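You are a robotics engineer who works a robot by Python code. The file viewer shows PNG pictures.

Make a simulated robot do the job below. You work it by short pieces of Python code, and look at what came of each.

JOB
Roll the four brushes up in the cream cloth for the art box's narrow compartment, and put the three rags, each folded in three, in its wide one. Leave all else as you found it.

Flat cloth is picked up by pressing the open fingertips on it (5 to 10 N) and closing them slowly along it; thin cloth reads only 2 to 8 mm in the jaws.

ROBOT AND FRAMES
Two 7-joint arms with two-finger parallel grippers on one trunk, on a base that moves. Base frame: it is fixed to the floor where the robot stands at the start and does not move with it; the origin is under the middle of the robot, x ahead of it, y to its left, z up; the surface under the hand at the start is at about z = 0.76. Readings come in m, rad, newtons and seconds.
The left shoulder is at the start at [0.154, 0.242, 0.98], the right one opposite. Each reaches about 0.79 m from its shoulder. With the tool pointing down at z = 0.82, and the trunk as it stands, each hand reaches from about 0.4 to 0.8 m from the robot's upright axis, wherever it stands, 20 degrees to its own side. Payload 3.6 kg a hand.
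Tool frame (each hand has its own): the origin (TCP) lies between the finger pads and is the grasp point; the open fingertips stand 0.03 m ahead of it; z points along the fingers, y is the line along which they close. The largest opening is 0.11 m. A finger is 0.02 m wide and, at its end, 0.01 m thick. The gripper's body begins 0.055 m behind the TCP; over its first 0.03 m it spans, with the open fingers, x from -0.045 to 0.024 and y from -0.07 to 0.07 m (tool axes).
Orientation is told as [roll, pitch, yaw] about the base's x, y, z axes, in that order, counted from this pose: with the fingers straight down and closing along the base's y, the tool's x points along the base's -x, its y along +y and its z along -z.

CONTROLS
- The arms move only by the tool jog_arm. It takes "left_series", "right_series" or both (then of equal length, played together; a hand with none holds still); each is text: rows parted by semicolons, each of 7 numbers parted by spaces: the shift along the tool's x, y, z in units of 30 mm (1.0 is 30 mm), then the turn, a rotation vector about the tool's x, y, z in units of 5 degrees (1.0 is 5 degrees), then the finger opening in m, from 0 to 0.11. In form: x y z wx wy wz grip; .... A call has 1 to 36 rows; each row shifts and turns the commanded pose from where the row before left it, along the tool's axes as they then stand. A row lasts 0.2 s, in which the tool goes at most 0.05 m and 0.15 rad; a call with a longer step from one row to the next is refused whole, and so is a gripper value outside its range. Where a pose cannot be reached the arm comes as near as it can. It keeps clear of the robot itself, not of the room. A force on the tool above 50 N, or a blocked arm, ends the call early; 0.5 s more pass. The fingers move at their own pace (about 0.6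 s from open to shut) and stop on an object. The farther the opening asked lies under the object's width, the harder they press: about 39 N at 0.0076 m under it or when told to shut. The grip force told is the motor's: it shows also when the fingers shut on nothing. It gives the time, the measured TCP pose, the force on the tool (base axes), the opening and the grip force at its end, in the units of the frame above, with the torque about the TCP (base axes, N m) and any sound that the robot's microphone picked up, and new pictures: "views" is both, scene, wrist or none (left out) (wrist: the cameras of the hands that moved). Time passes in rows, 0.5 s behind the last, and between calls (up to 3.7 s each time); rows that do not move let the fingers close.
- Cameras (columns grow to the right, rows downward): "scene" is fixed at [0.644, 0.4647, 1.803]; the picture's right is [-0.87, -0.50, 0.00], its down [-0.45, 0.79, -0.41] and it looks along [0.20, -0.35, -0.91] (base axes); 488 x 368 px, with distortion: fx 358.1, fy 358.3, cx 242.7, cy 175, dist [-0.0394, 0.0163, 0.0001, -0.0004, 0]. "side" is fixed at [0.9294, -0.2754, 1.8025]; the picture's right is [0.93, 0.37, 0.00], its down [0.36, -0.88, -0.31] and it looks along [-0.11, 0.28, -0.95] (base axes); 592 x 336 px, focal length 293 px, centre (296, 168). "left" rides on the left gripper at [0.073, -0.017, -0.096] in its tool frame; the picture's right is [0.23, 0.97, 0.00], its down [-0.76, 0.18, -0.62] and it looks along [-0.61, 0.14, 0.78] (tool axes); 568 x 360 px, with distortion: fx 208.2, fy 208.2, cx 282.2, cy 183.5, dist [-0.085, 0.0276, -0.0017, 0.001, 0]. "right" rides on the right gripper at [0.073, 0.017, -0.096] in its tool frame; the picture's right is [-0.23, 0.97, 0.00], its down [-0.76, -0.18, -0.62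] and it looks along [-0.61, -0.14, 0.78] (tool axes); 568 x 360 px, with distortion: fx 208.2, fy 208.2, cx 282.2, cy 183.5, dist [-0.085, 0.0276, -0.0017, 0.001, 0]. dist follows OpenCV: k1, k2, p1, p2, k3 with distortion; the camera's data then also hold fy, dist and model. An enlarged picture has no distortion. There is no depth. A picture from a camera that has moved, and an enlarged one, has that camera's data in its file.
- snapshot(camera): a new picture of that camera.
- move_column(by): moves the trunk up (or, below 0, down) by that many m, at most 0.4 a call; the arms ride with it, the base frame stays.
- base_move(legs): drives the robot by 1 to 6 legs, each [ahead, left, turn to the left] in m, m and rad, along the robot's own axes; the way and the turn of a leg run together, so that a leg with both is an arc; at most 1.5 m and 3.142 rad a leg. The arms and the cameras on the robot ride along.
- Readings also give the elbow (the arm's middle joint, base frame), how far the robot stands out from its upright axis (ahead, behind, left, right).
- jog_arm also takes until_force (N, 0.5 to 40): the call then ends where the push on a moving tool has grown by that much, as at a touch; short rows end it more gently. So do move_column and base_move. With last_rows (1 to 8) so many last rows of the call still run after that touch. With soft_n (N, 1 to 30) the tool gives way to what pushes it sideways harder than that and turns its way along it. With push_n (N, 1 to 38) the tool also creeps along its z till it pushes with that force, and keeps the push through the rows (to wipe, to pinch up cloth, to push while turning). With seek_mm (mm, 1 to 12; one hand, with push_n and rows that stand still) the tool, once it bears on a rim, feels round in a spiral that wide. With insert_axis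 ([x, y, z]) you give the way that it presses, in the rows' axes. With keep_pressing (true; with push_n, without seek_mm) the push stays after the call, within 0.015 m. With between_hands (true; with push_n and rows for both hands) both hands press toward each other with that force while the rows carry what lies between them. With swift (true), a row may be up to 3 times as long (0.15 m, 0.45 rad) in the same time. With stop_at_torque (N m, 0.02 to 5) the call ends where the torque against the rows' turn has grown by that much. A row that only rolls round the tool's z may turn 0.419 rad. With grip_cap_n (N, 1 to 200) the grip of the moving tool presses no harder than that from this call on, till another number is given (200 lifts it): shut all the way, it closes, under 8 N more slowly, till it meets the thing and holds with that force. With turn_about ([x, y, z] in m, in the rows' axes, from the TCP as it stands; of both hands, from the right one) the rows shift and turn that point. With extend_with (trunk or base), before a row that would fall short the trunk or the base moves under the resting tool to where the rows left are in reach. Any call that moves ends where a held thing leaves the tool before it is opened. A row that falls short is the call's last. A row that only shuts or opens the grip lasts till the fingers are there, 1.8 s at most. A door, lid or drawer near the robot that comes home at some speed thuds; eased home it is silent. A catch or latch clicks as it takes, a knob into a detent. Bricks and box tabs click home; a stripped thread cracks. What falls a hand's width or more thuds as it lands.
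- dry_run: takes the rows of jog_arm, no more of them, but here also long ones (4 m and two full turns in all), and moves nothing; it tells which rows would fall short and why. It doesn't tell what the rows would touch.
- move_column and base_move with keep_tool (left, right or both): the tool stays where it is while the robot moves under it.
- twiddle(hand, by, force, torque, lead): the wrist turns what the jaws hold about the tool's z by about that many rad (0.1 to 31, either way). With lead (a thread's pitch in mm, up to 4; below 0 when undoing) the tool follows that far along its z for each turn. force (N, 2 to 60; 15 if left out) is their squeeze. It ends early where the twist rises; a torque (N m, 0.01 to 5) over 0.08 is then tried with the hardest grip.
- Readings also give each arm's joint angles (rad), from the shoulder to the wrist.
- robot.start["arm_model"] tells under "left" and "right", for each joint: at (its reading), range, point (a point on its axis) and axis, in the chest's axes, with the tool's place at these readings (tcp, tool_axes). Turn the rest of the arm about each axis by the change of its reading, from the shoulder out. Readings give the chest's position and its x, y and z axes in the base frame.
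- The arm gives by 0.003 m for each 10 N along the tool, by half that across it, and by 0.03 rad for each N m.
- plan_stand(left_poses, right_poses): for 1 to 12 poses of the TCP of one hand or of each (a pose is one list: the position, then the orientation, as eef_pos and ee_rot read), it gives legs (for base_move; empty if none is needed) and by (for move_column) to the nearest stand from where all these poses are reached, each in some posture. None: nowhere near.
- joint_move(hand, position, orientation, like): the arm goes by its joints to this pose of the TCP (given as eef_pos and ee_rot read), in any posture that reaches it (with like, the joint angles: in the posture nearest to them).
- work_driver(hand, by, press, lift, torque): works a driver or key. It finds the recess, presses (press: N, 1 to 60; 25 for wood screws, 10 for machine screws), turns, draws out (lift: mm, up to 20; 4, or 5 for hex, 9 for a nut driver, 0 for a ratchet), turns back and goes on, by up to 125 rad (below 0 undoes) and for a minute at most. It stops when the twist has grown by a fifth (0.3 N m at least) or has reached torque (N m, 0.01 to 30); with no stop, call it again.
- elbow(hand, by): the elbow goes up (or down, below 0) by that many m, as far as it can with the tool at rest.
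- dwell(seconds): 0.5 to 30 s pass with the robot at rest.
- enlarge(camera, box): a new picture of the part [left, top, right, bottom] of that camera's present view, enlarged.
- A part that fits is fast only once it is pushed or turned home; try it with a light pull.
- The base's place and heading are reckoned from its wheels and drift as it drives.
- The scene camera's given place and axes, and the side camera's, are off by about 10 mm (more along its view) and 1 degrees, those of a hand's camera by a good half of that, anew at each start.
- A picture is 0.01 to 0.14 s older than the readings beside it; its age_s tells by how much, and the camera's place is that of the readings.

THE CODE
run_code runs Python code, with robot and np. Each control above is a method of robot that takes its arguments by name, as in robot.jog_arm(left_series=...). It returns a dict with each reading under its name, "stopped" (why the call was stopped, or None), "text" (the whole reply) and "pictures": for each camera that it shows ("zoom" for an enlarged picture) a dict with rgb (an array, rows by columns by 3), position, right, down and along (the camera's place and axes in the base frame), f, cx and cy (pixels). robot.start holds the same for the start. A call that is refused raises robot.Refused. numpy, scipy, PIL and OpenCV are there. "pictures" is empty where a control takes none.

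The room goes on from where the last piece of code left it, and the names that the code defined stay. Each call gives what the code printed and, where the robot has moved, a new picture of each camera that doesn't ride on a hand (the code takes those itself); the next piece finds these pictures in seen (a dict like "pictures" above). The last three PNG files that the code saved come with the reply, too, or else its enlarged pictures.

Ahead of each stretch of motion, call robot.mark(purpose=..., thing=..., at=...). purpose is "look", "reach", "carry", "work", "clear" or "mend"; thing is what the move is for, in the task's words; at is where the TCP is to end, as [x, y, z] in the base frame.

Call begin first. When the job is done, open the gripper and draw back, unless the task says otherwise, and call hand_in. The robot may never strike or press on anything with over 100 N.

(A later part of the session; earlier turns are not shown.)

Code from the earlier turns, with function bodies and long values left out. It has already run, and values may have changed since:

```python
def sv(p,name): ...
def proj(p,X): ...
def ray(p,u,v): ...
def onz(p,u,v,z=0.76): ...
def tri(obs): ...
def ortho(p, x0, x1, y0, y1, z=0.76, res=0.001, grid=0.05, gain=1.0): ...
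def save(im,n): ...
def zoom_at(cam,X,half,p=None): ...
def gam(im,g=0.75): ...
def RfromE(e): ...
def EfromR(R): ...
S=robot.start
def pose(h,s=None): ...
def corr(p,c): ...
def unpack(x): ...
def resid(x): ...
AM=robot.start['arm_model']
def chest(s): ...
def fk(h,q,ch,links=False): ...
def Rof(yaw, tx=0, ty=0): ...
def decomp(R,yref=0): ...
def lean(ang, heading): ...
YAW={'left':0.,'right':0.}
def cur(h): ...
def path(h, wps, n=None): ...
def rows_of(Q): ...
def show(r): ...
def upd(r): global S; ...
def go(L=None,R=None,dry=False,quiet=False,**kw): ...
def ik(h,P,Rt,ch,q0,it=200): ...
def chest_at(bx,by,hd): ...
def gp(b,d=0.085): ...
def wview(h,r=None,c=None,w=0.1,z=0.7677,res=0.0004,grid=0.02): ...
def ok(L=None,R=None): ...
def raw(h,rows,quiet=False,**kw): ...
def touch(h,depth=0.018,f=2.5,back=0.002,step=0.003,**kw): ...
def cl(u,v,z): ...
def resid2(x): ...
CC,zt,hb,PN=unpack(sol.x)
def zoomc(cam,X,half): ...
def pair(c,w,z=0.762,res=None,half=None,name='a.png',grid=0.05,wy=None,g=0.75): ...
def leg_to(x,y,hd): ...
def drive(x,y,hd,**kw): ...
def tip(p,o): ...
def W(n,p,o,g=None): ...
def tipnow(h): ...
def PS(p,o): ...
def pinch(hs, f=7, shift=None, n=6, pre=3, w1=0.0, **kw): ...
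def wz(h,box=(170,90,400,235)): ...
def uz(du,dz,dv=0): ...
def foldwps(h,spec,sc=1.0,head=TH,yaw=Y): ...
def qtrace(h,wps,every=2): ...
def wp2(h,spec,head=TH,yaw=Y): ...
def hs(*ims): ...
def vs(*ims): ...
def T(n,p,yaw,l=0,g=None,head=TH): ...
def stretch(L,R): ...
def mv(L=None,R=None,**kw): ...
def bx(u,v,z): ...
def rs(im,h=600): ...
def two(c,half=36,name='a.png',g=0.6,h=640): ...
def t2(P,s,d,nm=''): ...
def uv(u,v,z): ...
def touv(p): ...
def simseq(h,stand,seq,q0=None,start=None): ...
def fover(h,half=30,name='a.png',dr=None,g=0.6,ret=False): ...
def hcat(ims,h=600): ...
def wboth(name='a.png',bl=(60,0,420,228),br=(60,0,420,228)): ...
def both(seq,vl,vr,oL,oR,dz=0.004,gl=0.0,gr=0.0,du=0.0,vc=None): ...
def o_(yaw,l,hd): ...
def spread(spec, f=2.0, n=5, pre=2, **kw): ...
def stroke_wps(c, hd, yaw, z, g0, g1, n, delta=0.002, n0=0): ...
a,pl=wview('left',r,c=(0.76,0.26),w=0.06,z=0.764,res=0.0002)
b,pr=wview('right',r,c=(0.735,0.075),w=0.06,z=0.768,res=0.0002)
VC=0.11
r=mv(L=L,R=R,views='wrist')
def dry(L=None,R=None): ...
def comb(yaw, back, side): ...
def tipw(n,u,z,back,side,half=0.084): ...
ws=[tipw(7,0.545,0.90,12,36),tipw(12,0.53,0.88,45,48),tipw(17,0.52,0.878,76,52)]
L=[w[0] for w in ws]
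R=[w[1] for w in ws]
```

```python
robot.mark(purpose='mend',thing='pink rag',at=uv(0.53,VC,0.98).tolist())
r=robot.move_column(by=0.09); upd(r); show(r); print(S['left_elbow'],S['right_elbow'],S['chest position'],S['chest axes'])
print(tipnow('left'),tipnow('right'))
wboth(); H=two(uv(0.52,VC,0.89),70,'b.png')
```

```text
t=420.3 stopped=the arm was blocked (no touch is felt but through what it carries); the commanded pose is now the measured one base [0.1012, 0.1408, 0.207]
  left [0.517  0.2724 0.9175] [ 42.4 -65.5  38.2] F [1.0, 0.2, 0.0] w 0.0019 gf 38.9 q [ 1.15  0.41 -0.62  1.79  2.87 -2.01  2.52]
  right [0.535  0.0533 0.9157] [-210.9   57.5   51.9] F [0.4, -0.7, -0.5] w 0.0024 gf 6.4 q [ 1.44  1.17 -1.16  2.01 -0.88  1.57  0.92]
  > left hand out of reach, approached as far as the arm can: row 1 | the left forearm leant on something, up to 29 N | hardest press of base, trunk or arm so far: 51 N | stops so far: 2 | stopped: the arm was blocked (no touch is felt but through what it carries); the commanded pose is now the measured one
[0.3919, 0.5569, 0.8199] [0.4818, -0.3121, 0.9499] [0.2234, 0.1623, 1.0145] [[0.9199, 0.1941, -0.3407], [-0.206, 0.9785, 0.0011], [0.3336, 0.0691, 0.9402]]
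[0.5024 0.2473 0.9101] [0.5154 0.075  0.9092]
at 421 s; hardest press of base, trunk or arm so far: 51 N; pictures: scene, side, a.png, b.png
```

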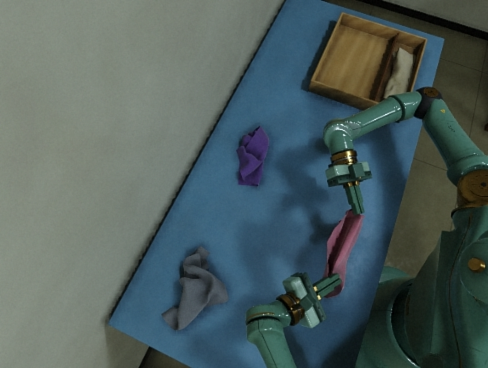

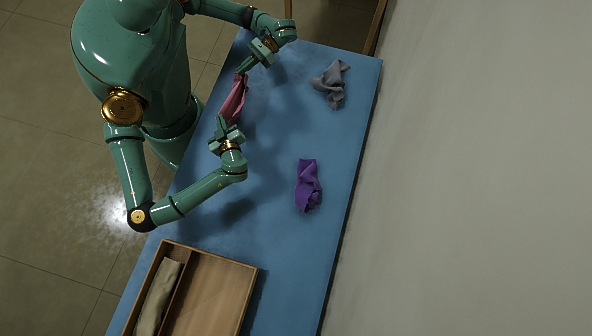

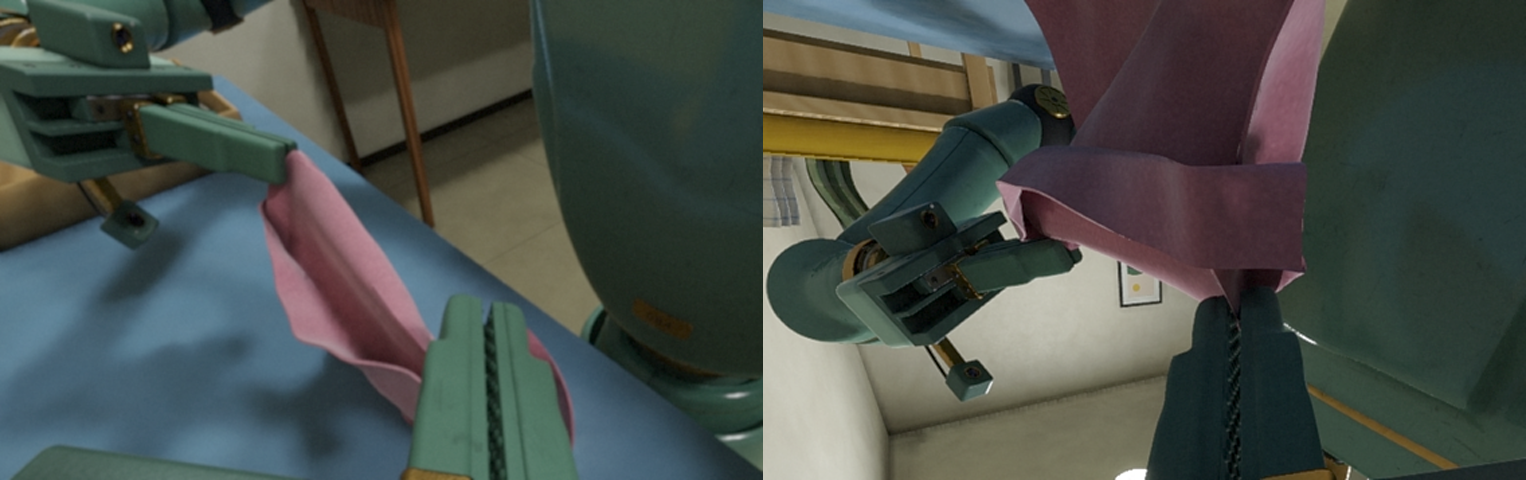

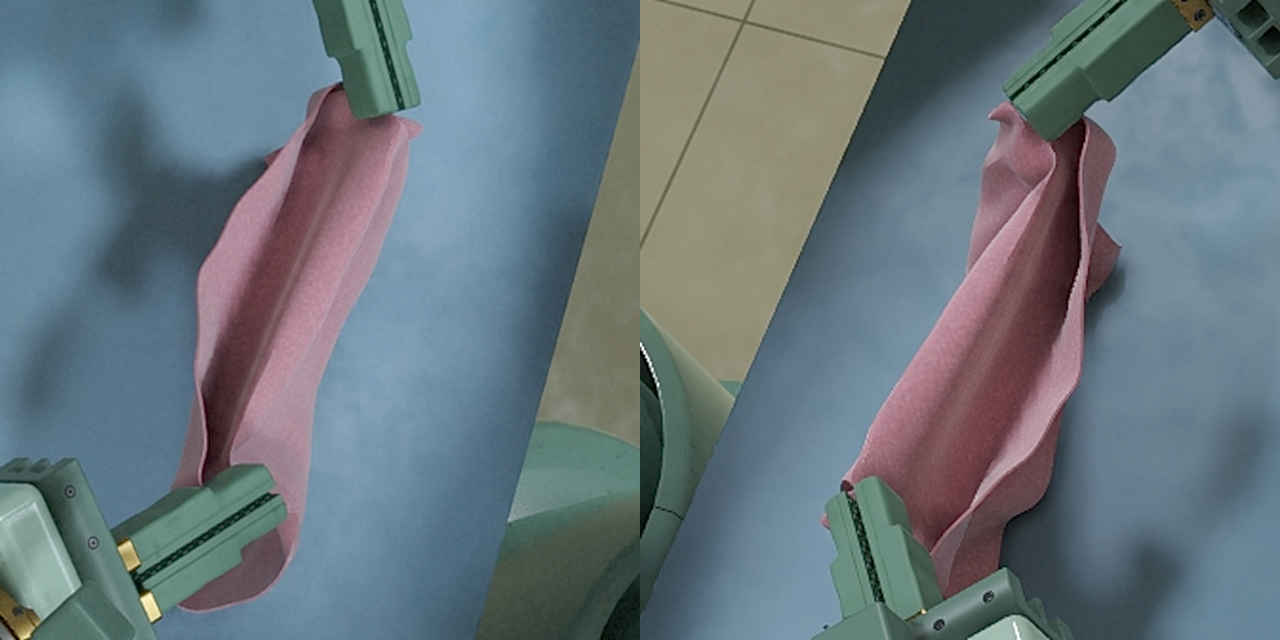

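```python
def elb(h,q,ch):
    p,R,Js=fk(h,q,ch); return Js[3][0]
q=np.array(S['left_joint angles']); print(elb('left',q,chest(S)),S['left_elbow'])
def etrace(h,wps,every=1):
    Q=path(h,wps); q=np.array(S[h+'_joint angles']); out=[]
    for i,v in enumerate(Q):
        q,e1,e2=ik(h,v[:3],Rof(*v[3:6]),chest(S),q); out.append(np.r_[elb(h,q,chest(S)),q[4],q[3],e1])
    return np.round(out,3)[::every]
for back,side,u,z in ((45,52,0.52,0.91),(45,48,0.53,0.91),(30,45,0.54,0.92)):
    w=tipw(8,u,z,back,side); print(back,side); print(etrace('left',[w[0]]))
print(robot.dry_run(left_series=rows_of(path('left',[w[0]]))[0])['text'])
```

```text
[0.3909 0.5554 0.8213] [0.3919, 0.5569, 0.8199]
45 52
[[0.39  0.55  0.816 2.862 1.791 0.001]
 [0.391 0.55  0.817 2.861 1.794 0.   ]
 [0.391 0.549 0.816 2.84  1.811 0.   ]
 [0.391 0.548 0.816 2.811 1.835 0.   ]
 [0.392 0.547 0.816 2.778 1.864 0.   ]
 [0.393 0.546 0.816 2.747 1.893 0.   ]
 [0.394 0.545 0.816 2.721 1.918 0.   ]
 [0.394 0.545 0.816 2.702 1.936 0.   ]
 [0.394 0.544 0.816 2.695 1.943 0.   ]]
45 48
[[0.39  0.55  0.816 2.862 1.791 0.001]
 [0.391 0.55  0.817 2.862 1.791 0.   ]
 [0.394 0.549 0.819 2.849 1.798 0.   ]
 [0.397 0.548 0.822 2.829 1.809 0.   ]
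 [0.4   0.547 0.825 2.807 1.822 0.   ]
 [0.404 0.546 0.828 2.787 1.836 0.   ]
 [0.407 0.545 0.831 2.769 1.848 0.   ]
 [0.409 0.544 0.833 2.758 1.856 0.   ]
 [0.41  0.544 0.834 2.753 1.86  0.   ]]
30 45
[[0.39  0.55  0.816 2.862 1.791 0.001]
 [0.392 0.55  0.818 2.859 1.793 0.   ]
 [0.396 0.549 0.821 2.833 1.807 0.   ]
 [0.401 0.548 0.827 2.798 1.829 0.   ]
 [0.407 0.546 0.833 2.761 1.853 0.   ]
 [0.414 0.545 0.84  2.727 1.877 0.   ]
 [0.419 0.543 0.846 2.701 1.897 0.   ]
 [0.423 0.542 0.85  2.683 1.911 0.   ]
 [0.425 0.542 0.852 2.677 1.917 0.   ]]
every row is in reach
at 421 s; hardest press of base, trunk or arm so far: 51 N; pictures: scene, side
```

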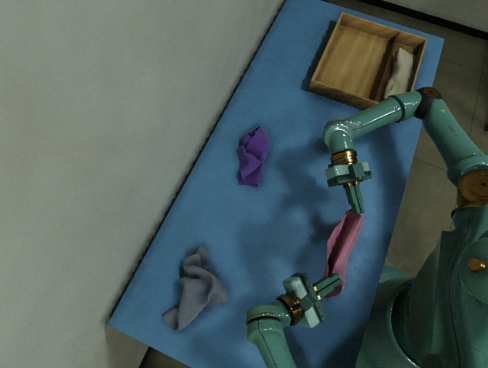

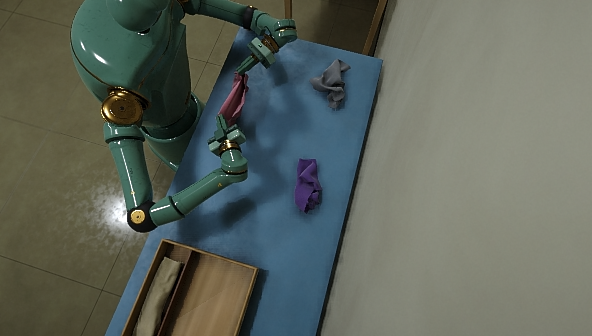

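```python
w=tipw(10,0.53,0.912,38,45)
r=mv(L=[w[0]],R=[w[1]]); print(S['left_elbow'],S['right_elbow'])
```

```text
t=423.1 stopped=None base [0.1013, 0.1409, 0.207]
  left [0.5214 0.2671 0.9287] [ 21.9 -50.5  24.6] F [1.1, 0.3, -0.3] w 0.0019 gf 38.8 q [ 1.27  0.36 -0.61  1.89  2.72 -2.17  2.4 ]
  right [0.5412 0.0574 0.9319] [-190.8   45.    33.7] F [0.2, -0.7, -0.6] w 0.0024 gf 7.0 q [ 1.6   1.17 -1.1   2.12 -1.18  1.56  0.83]
  > left joints allow a turn about the tool's z of: [5.76, -1.222] | right joints allow a turn about the tool's z of: [2.269, -3.84] | the left forearm leant on something, up to 15 N | hardest press of base, trunk or arm so far: 51 N | stops so far: 2
[0.4179, 0.5499, 0.8491] [0.488, -0.3111, 0.9769]
at 423 s; hardest press of base, trunk or arm so far: 51 N; pictures: scene, side
```

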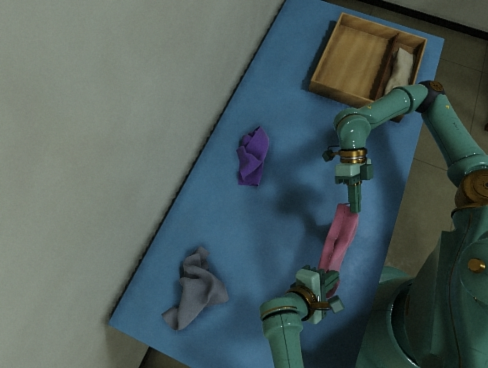

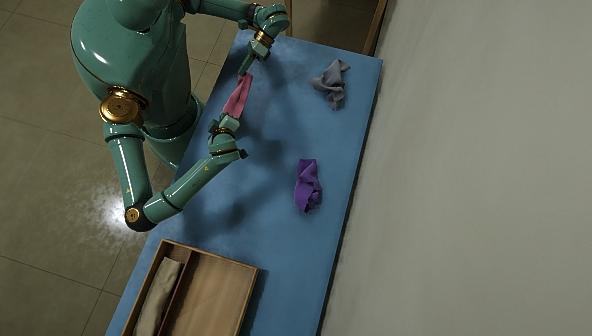

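```python
ws=[tipw(6,0.55,0.935,8,28),tipw(11,0.55,0.975,-8,14)]
print(etrace('left',[w[0] for w in ws])); print(etrace('right',[w[1] for w in ws],3))
```

```text
[[0.418 0.549 0.849 2.72  1.888 0.   ]
 [0.422 0.549 0.855 2.707 1.897 0.   ]
 [0.429 0.549 0.865 2.686 1.913 0.   ]
 [0.438 0.548 0.879 2.664 1.932 0.   ]
 [0.446 0.547 0.895 2.645 1.952 0.   ]
 [0.454 0.546 0.913 2.63  1.971 0.   ]
 [0.46  0.545 0.93  2.622 1.987 0.   ]
 [0.466 0.544 0.95  2.619 2.002 0.   ]
 [0.471 0.542 0.975 2.624 2.016 0.   ]
 [0.474 0.539 0.999 2.634 2.025 0.   ]
 [0.475 0.537 1.018 2.645 2.029 0.   ]
 [0.476 0.536 1.025 2.649 2.03  0.   ]]
[[ 0.489 -0.311  0.976 -1.177  2.116  0.   ]
 [ 0.5   -0.302  0.993 -1.361  2.165  0.   ]
 [ 0.52  -0.284  1.024 -1.598  2.226  0.   ]
 [ 0.535 -0.257  1.068 -1.774  2.268  0.   ]]
at 423 s; hardest press of base, trunk or arm so far: 51 N; pictures: none, as the robot has not moved
```

```python
robot.mark(purpose='mend',thing='pink rag',at=uv(0.55,VC,1.0).tolist())
r=mv(L=[w[0] for w in ws],R=[w[1] for w in ws],views='wrist'); print(S['left_elbow'],S['right_elbow'])
wboth(); H=two(uv(0.55,VC,0.89),75,'b.png')
```

```text
t=425.8 stopped=None base [0.1013, 0.1409, 0.207]
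  left [0.5232 0.2527 1.0038] [  4.6 -13.4  -9.4] F [0.1, 0.2, 0.0] w 0.0019 gf 38.7 q [ 1.99  0.35 -1.02  2.04  2.58 -2.27  2.43]
  right [0.5413 0.0715 1.007 ] [-173.4   14.6   -6.5] F [0.1, 0.2, -0.3] w 0.0024 gf 7.4 q [ 2.23  0.88 -1.19  2.28 -1.82  2.03  0.91]
  > left joints allow a turn about the tool's z of: [5.76, -1.571] | right joints allow a turn about the tool's z of: [2.443, -3.84] | hardest press of base, trunk or arm so far: 51 N | stops so far: 2
[0.4681, 0.5479, 1.046] [0.5391, -0.2448, 1.0859]
at 427 s; hardest press of base, trunk or arm so far: 51 N; pictures: scene, side, a.png, b.png
```

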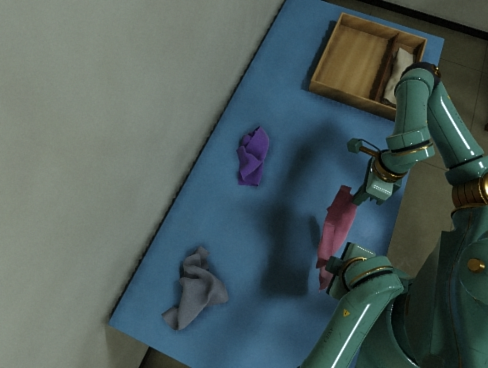

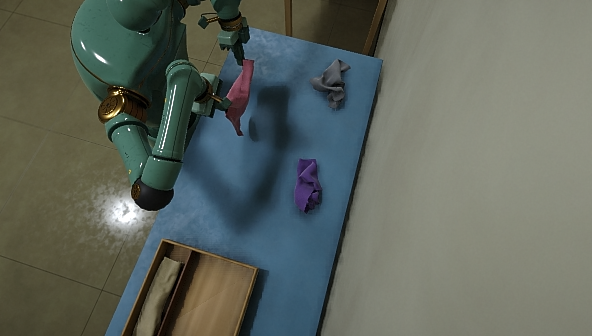

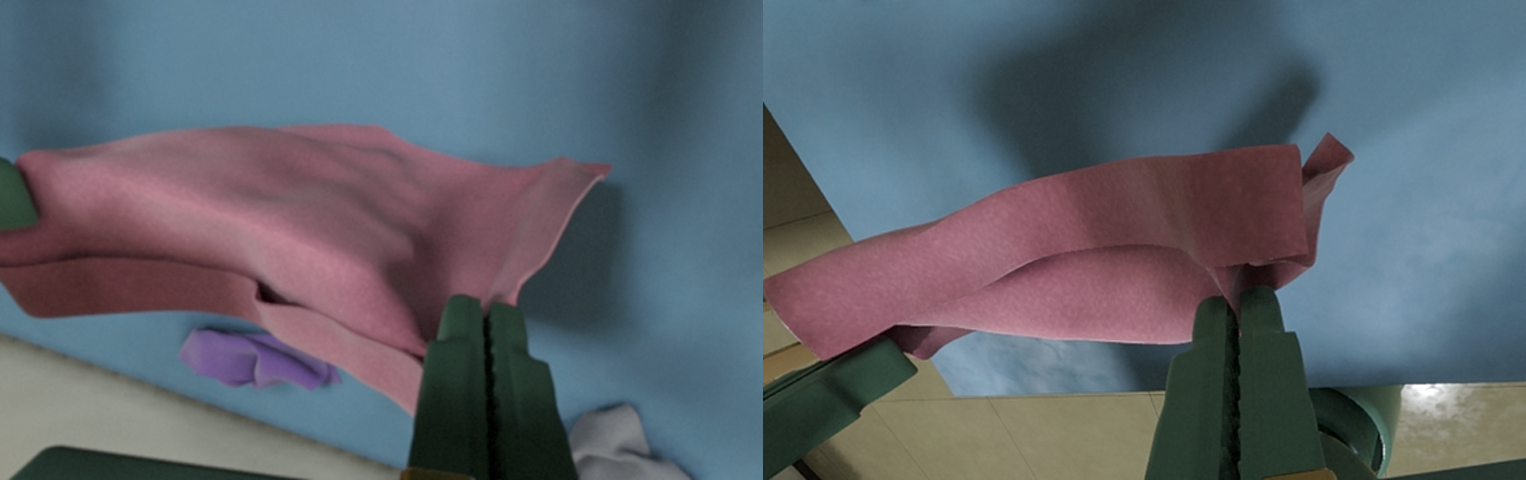

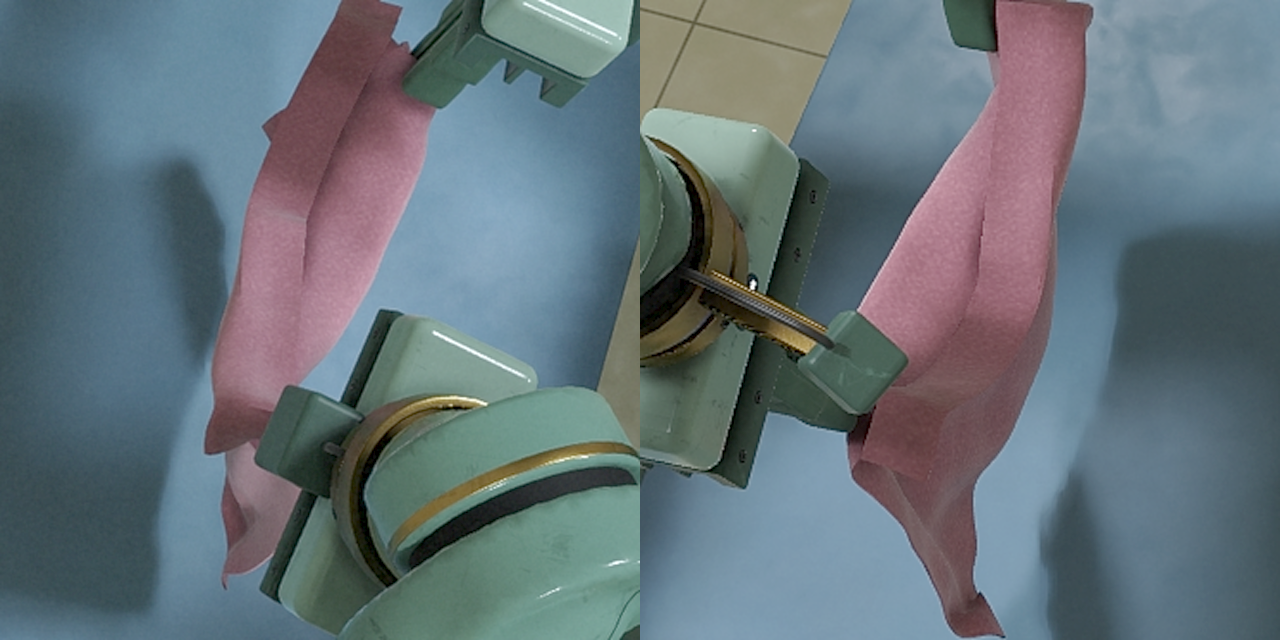

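```python
def guard(L,R,zmin=0.88,marg=0.03):
    n=max([w[-1][0] for w in (L,R) if w])
    for h,w in (('left',L),('right',R)):
        if not w: continue
        lo,hi=np.array(AM[h]['range']).T; q=np.array(S[h+'_joint angles']); ez=9; mg=9
        for v in path(h,w,n):
            q,e1,e2=ik(h,v[:3],Rof(*v[3:6]),chest(S),q); ez=min(ez,elb(h,q,chest(S))[2]); m=np.minimum(q-lo,hi-q)
            if m.min()<mg: mg=m.min(); jm=int(m.argmin())+1
        if ez<zmin or mg<marg: print('GUARD',h,'elbow z %.3f, joint %d margin %.3f'%(ez,jm,mg)); return False
    return True
def mv(L=None,R=None,**kw):
    L,R=stretch(L,R)
    if not guard(L,R): raise RuntimeError('guard')
    if not ok(L,R): raise RuntimeError('not in reach')
    r=go(L,R,**kw)
    if r['stopped'] or 'out of reach' in r['text']: 
        if 'until_force' not in kw: raise RuntimeError('stopped: '+str(r['stopped']))
    return r
VC=0.12
def lw(n,u,z,side,half=0.086,vc=None):
    vc=VC if vc is None else vc
    return W(n,uv(u,vc+half,z),(5.5,*lean(side,-84.5)),0.0),W(n,uv(u,vc-half,z+0.004),(-174.5,*lean(side,95.5)),0.0)
ws=[lw(3,0.545,0.96,12,vc=0.115),lw(7,0.575,0.915,10),lw(12,0.64,0.85,7),lw(17,0.705,0.79,3),lw(20,0.73,0.772,0)]
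robot.mark(purpose='mend',thing='pink rag',at=uv(0.73,VC,0.80).tolist())
r=mv(L=[w[0] for w in ws],R=[w[1] for w in ws],views='wrist'); print(S['left_elbow'],S['right_elbow'])
save(gam(np.hstack([r['pictures']['left']['rgb'],r['pictures']['right']['rgb']])),'a.png'); pair((0.66,0.19),0.17,name='b.png')
```

```text
t=431.8 stopped=None base [0.1013, 0.1409, 0.207]
  left [0.7072 0.2756 0.8016] [ 5.3  0.3 -0.2] F [0.2, 0.1, 0.2] w 0.0019 gf 39.3 q [ 1.56  0.02 -1.01  1.18  1.93 -2.44  1.78]
  right [0.7235 0.1047 0.8053] [-174.7   -0.     0.2] F [0.0, 0.0, -0.3] w 0.0024 gf 6.9 q [ 1.93  0.57 -1.64  1.57 -2.13  1.83  0.53]
  > left joints allow a turn about the tool's z of: [4.887, -1.396] | right joints allow a turn about the tool's z of: [2.793, -3.491] | hardest press of base, trunk or arm so far: 51 N | stops so far: 2
[0.487, 0.447, 0.9151] [0.5928, -0.153, 1.0131]
at 432 s; hardest press of base, trunk or arm so far: 51 N; pictures: scene, side, a.png, b.png
```

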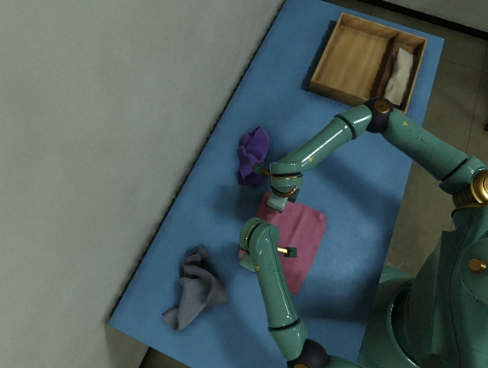

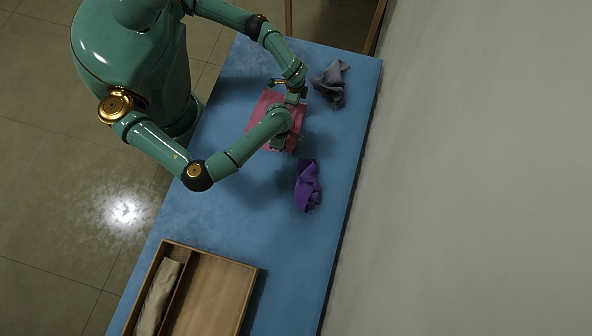

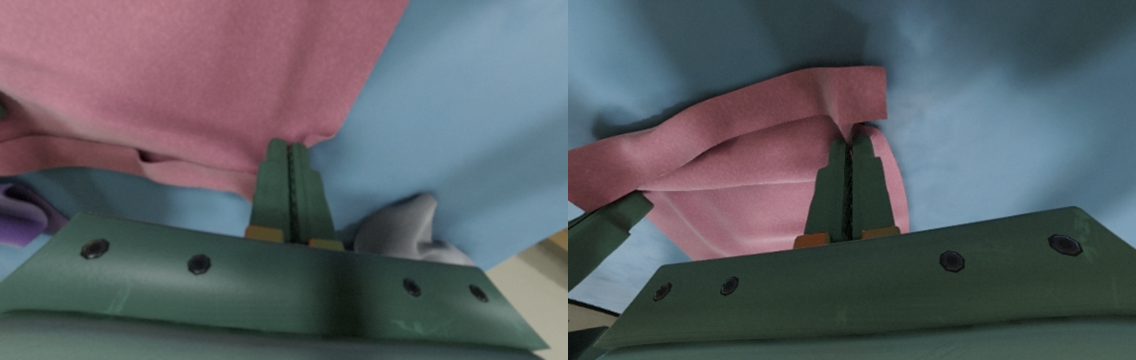

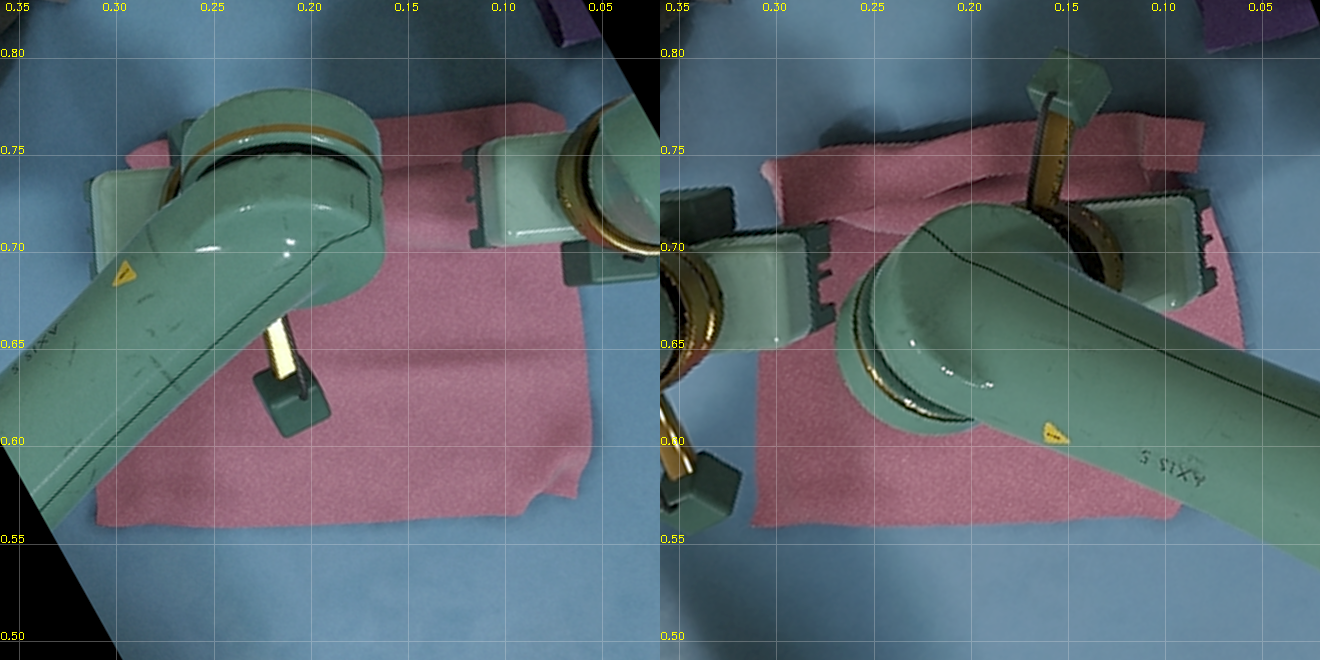

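```python
tl,tr=tipnow('left'),tipnow('right')
robot.mark(purpose='reach',thing='pink rag',at=[0.64,0.183,0.79])
L=[W(1,tl,(5.5,0,0),0.02),W(3,tl+[0,0.008,0.002],(5.5,0,0),0.04),W(6,tl+[-0.012,0.02,0.04],(-8,0,0),0.04),W(12,(0.655,0.303,0.81),(-60,0,0),0.036),W(16,(0.638,0.302,0.79),(-88.5,0,0),0.034)]
R=[W(1,tr,(-174.5,0,0),0.02),W(3,tr+[0,-0.008,0.002],(-174.5,0,0),0.04),W(6,tr+[-0.012,-0.022,0.04],(-188,0,0),0.04),W(12,(0.66,0.066,0.815),(-240,0,0),0.036),W(16,(0.643,0.067,0.795),(-268.5,0,0),0.034)]
print(etrace('left',L,3))
r=mv(L=L,R=R,views='wrist'); print(S['left_elbow'],S['right_elbow'])
a,pl=wview('left',r,w=0.1,z=0.758); b,pr=wview('right',r,w=0.1,z=0.763)
save(hcat([a,b]),'a.png'); pair((0.66,0.19),0.17,name='b.png')
```

```text
[[0.487 0.447 0.914 1.929 1.181 0.   ]
 [0.486 0.453 0.915 1.947 1.191 0.   ]
 [0.488 0.473 0.935 2.148 1.286 0.   ]
 [0.481 0.485 0.921 2.246 1.411 0.   ]
 [0.474 0.494 0.908 2.373 1.525 0.   ]
 [0.465 0.498 0.89  2.381 1.605 0.   ]]
GUARD left elbow z 0.887, joint 6 margin 0.000
Traceback (most recent call last):
  File "code147", line 6, in <module>
    r=mv(L=L,R=R,views='wrist'); print(S['left_elbow'],S['right_elbow'])
  File "code146", line 13, in mv
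    if not guard(L,R): raise RuntimeError('guard')
                       ^^^^^^^^^^^^^^^^^^^^^^^^^^^
RuntimeError: guard
at 432 s; hardest press of base, trunk or arm so far: 51 N; pictures: none, as the robot has not moved
```

```python
robot.mark(purpose='mend',thing='pink rag',at=pose('left')[0].tolist())
r=robot.elbow(hand='left',by=0.10); upd(r); show(r); print(S['left_elbow'])
robot.mark(purpose='reach',thing='pink rag',at=[0.64,0.183,0.79])
print(etrace('left',L,3))
r=mv(L=L,R=R,views='wrist'); print(S['left_elbow'],S['right_elbow'])
a,pl=wview('left',r,w=0.1,z=0.758); b,pr=wview('right',r,w=0.1,z=0.763)
save(hcat([a,b]),'a.png'); pair((0.66,0.19),0.17,name='b.png')
```

```text
t=433.2 stopped=None base [0.1013, 0.1409, 0.207]
  left [0.7077 0.2761 0.8022] [ 5.7  0.3 -0.1] F [0.1, 0.4, 0.5] w 0.0019 gf 39.4 q [ 1.94  0.11 -1.66  1.18  2.19 -1.81  1.53]
  right [0.7234 0.1044 0.8052] [-174.7   -0.     0.1] F [-0.1, 0.1, -0.2] w 0.0024 gf 6.6 q [ 1.94  0.58 -1.64  1.58 -2.13  1.83  0.54]
  > hardest press of base, trunk or arm so far: 51 N | stops so far: 2
[0.4971, 0.474, 1.0129]
[[0.498 0.474 1.013 2.185 1.178 0.   ]
 [0.496 0.481 1.013 2.188 1.194 0.   ]
 [0.49  0.5   1.03  2.259 1.287 0.   ]
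 [0.484 0.518 1.018 2.237 1.413 0.   ]
 [0.479 0.531 1.002 2.227 1.526 0.   ]
 [0.474 0.537 0.975 2.183 1.606 0.   ]]
t=437.5 stopped=None base [0.1013, 0.1409, 0.207]
  left [0.6378 0.3022 0.8201] [-88.7  -0.1  -0. ] F [-0.2, 0.0, 0.2] w 0.034 gf 0.1 q [ 1.78  0.33 -1.39  1.62  2.17 -2.11  0.24]
  right [0.6427 0.0662 0.8254] [-268.2    0.1   -0.2] F [-0.3, 0.1, -0.1] w 0.0343 gf 0.1 q [ 1.79  0.77 -1.4   1.99 -2.32  2.07  2.25]
  > left joints allow a turn about the tool's z of: [3.665, -3.665] | right joints allow a turn about the tool's z of: [1.047, -5.411] | hardest press of base, trunk or arm so far: 51 N | stops so far: 2
[0.473, 0.538, 0.9739] [0.569, -0.213, 0.9851]
at 437 s; hardest press of base, trunk or arm so far: 51 N; pictures: scene, side, a.png, b.png
```

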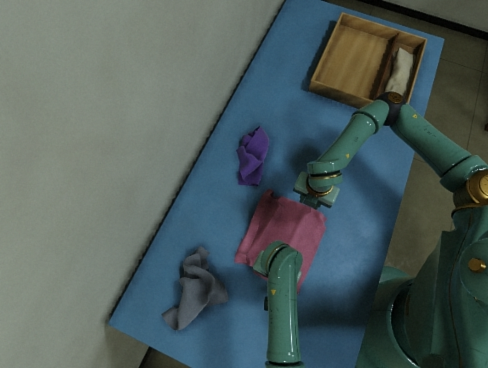

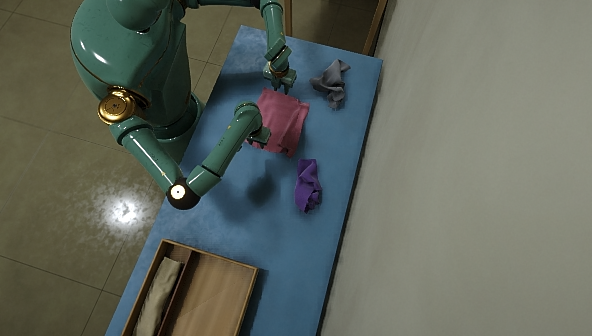

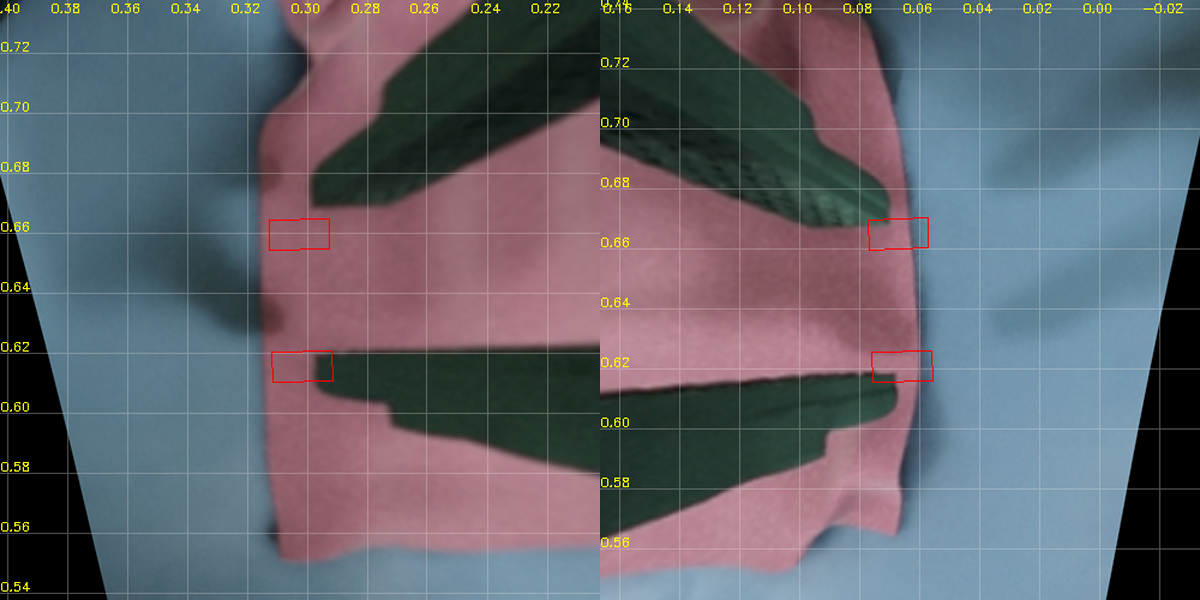

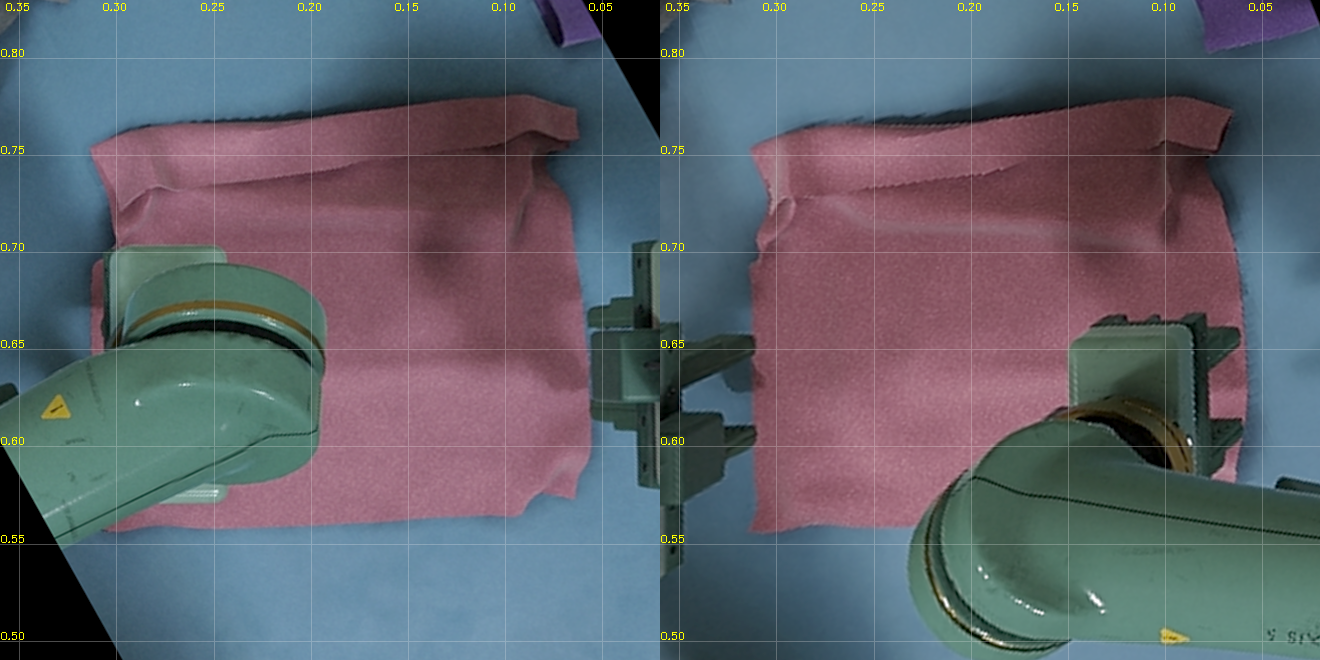

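```python
r=mv(L=[W(4,(0.637,0.303,0.761),(-88.5,0,0),0.034)],R=[W(4,(0.644,0.072,0.765),(-268.5,0,0),0.034)],views='wrist')
wboth('a.png',(170,70,410,222),(170,70,410,222))
r=pinch(['left','right'],f=7,pre=3,n=9)
wboth('b.png',(140,50,440,240),(140,50,440,240))
```

```text
t=438.7 stopped=None base [0.1013, 0.1409, 0.207]
  left [0.6369 0.3024 0.7912] [-88.6  -0.1  -0. ] F [0.4, 0.3, 0.5] w 0.034 gf 0.1 q [ 1.71  0.33 -1.38  1.62  2.09 -2.1   0.22]
  right [0.6441 0.0723 0.7955] [-268.6    0.1    0. ] F [-0.1, 0.0, -0.1] w 0.0343 gf 0.1 q [ 1.73  0.75 -1.42  1.97 -2.36  2.02  2.29]
  > left joints allow a turn about the tool's z of: [3.491, -3.491] | right joints allow a turn about the tool's z of: [1.047, -5.585] | hardest press of base, trunk or arm so far: 51 N | stops so far: 2
t=446.6 stopped=None base [0.1013, 0.1409, 0.207]
  left [0.6373 0.3028 0.7889] [-88.3  -0.3   0. ] F [-1.1, 1.0, 8.0] w 0.0022 gf 19.3 q [ 1.7   0.33 -1.38  1.61  2.08 -2.09  0.22]
  right [0.6439 0.0726 0.7935] [-268.8   -0.     0.4] F [-0.7, -0.4, 5.0] w 0.0024 gf 29.1 q [ 1.72  0.75 -1.42  1.96 -2.36  2.02  2.28]
  > left joints allow a turn about the tool's z of: [3.491, -3.491] | right joints allow a turn about the tool's z of: [1.047, -5.585] | hardest press of base, trunk or arm so far: 51 N | stops so far: 2
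at 447 s; hardest press of base, trunk or arm so far: 51 N; pictures: scene, side, a.png, b.png
```

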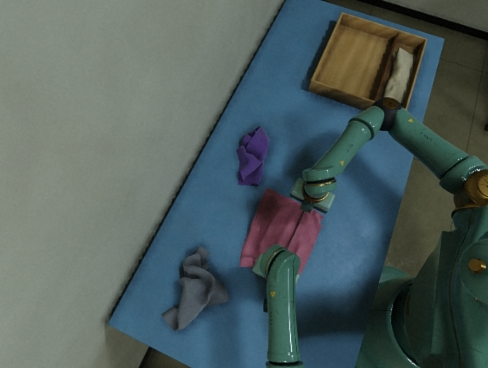

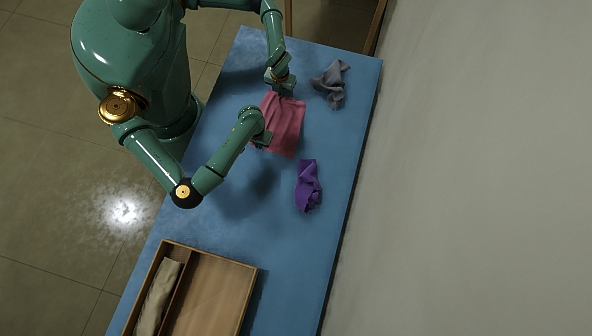

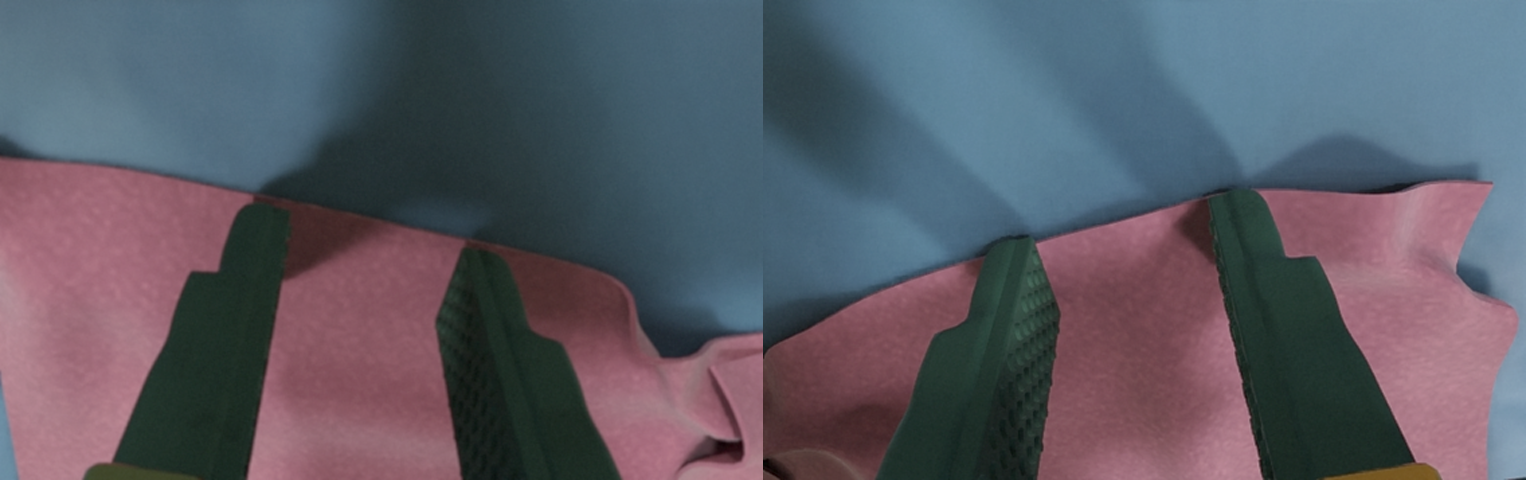

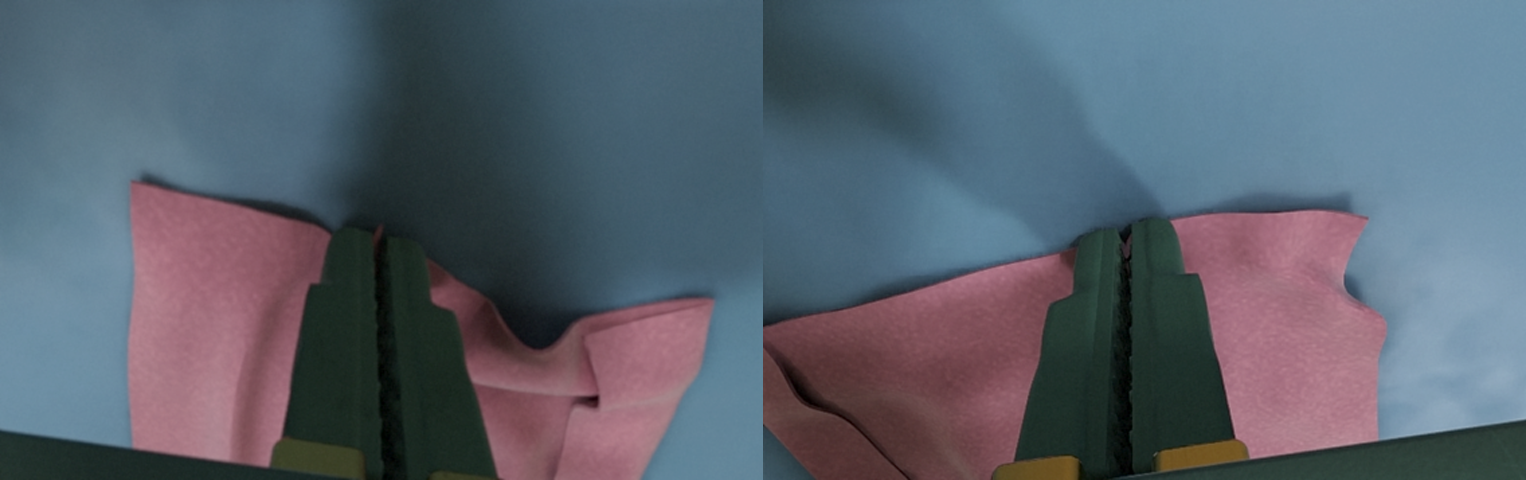

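```python
def bxy(a,b,z):   # point given in the robot's own axes
    x,y,h=S['robot x, y, heading']; return np.array([x+a*np.cos(h)-b*np.sin(h),y+a*np.sin(h)+b*np.cos(h),z])
tl,tr=tipnow('left'),tipnow('right'); SP=np.linalg.norm((tl-tr)[:2]); print(SP)
hd=np.degrees(S['robot x, y, heading'][2]); cl,cr=bxy(0.53,-0.06+SP/2,1.0),bxy(0.53,-0.06-SP/2,1.004)
robot.mark(purpose='carry',thing='pink rag',at=((cl+cr)/2+[0,0,0.03]).tolist())
L=[W(4,tl+[0.003,0,0.06],(-88,0,0),0.0),W(9,0.5*(tl+cl)+[0.015,0,0.04],(-83,0,0),0.0),W(13,cl,(hd-90,*lean(6,hd-90)),0.0)]
R=[W(4,tr+[0.003,0,0.06],(-268,0,0),0.0),W(9,0.5*(tr+cr)+[0.015,0,0.04],(-263,0,0),0.0),W(13,cr,(hd-270,*lean(6,hd+90)),0.0)]
r=mv(L=L,R=R,views='wrist'); print(S['left_elbow'],S['right_elbow'],S['stands out'])
save(gam(np.hstack([r['pictures']['left']['rgb'],r['pictures']['right']['rgb']])),'a.png'); H=two((cl+cr)/2-[0,0,0.08],85,'b.png')
ps=corr(robot.snapshot(camera='scene')['pictures']['scene'],CC['scene'])
print([onz(ps,u,v,0.0).round(2) for u,v in ((385,6),(440,22),(487,38))])
```

```text
0.2301430648513281
t=449.7 stopped=None base [0.1013, 0.1409, 0.207]
  left [0.6078 0.3057 1.0264] [-78.3  -5.5  -1.1] F [0.4, 0.0, -0.5] w 0.0022 gf 19.3 q [ 2.29  0.38 -1.4   1.56  2.74 -2.22  0.49]
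  right [0.6559 0.0758 1.0304] [-258.1    5.8    0.9] F [0.1, 0.1, -0.5] w 0.0024 gf 28.6 q [ 2.26  0.69 -1.35  1.7  -2.08  2.37  1.8 ]
  > left joints allow a turn about the tool's z of: [3.84, -2.967] | right joints allow a turn about the tool's z of: [1.396, -4.887] | hardest press of base, trunk or arm so far: 51 N | stops so far: 2
[0.4459, 0.5482, 1.122] [0.5649, -0.1911, 1.1022] [0.59, 0.32, 0.4, 0.49]
[array([ 0.79, -1.85,  0.  ]), array([ 0.4, -1.9,  0. ]), array([ 0.08, -1.92,  0.  ])]
at 450 s; hardest press of base, trunk or arm so far: 51 N; pictures: scene, side, a.png, b.png
```

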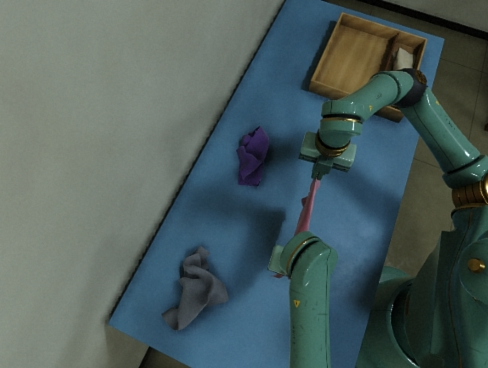

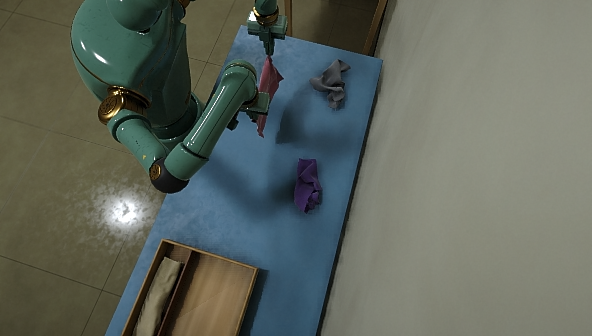

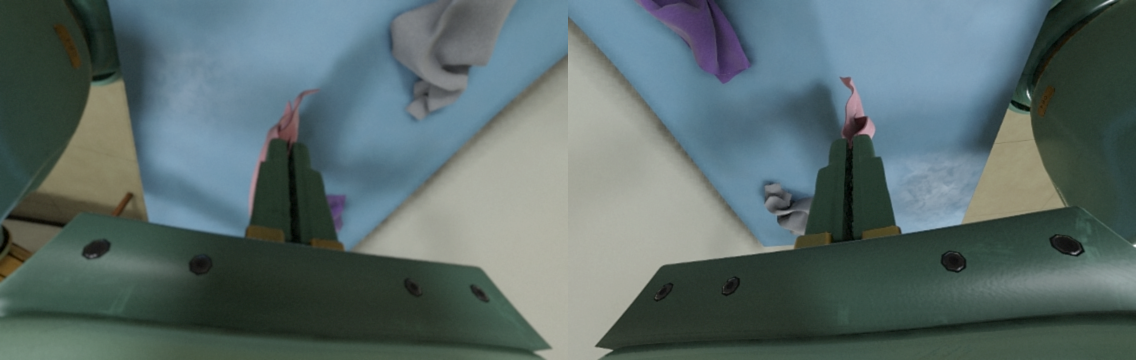

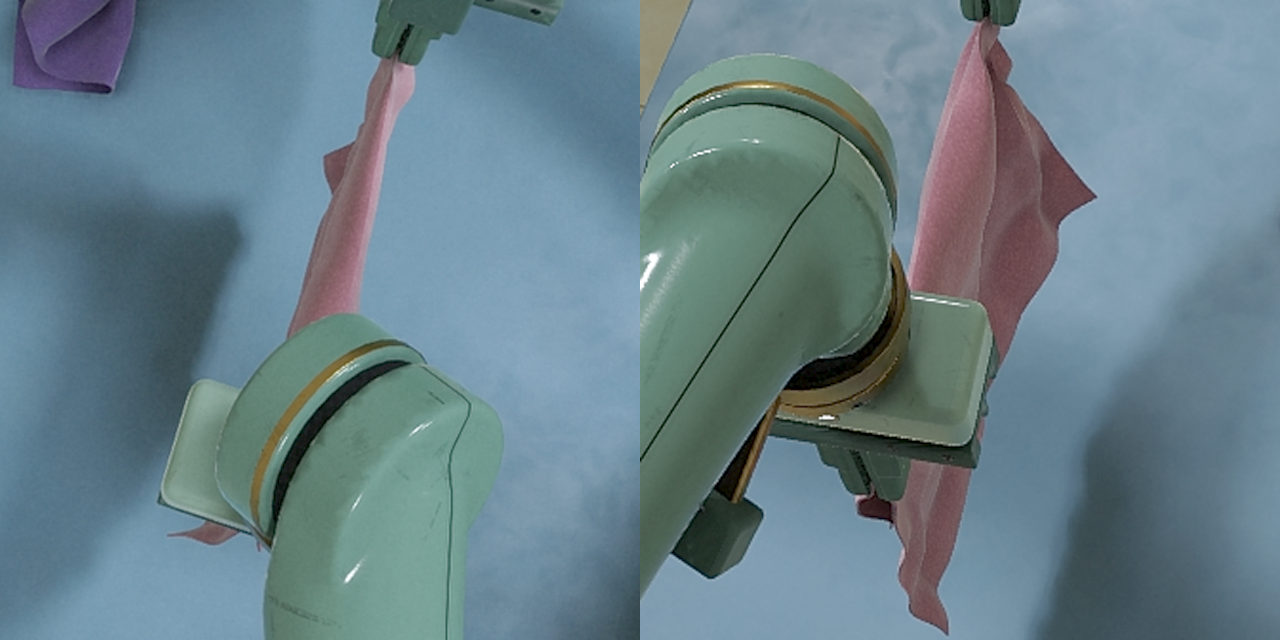

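```python
t2(H,(168,537),(1097,197),'LB'); t2(H,(323,157),(948,635),'RB')
pair((0.6,-0.55),0.3,z=0.818,name='a.png')
z1=robot.enlarge(camera='scene',box=[360,0,488,140])['pictures']['zoom']; save(gam(z1['rgb'],0.5),'b.png')
```

```text
LB [0.6468 0.3162 0.8624] [0.0003 0.0003]
RB [0.667  0.0767 0.8372] [0.0002 0.0002]
at 450 s; hardest press of base, trunk or arm so far: 51 N; pictures: a.png, b.png
```

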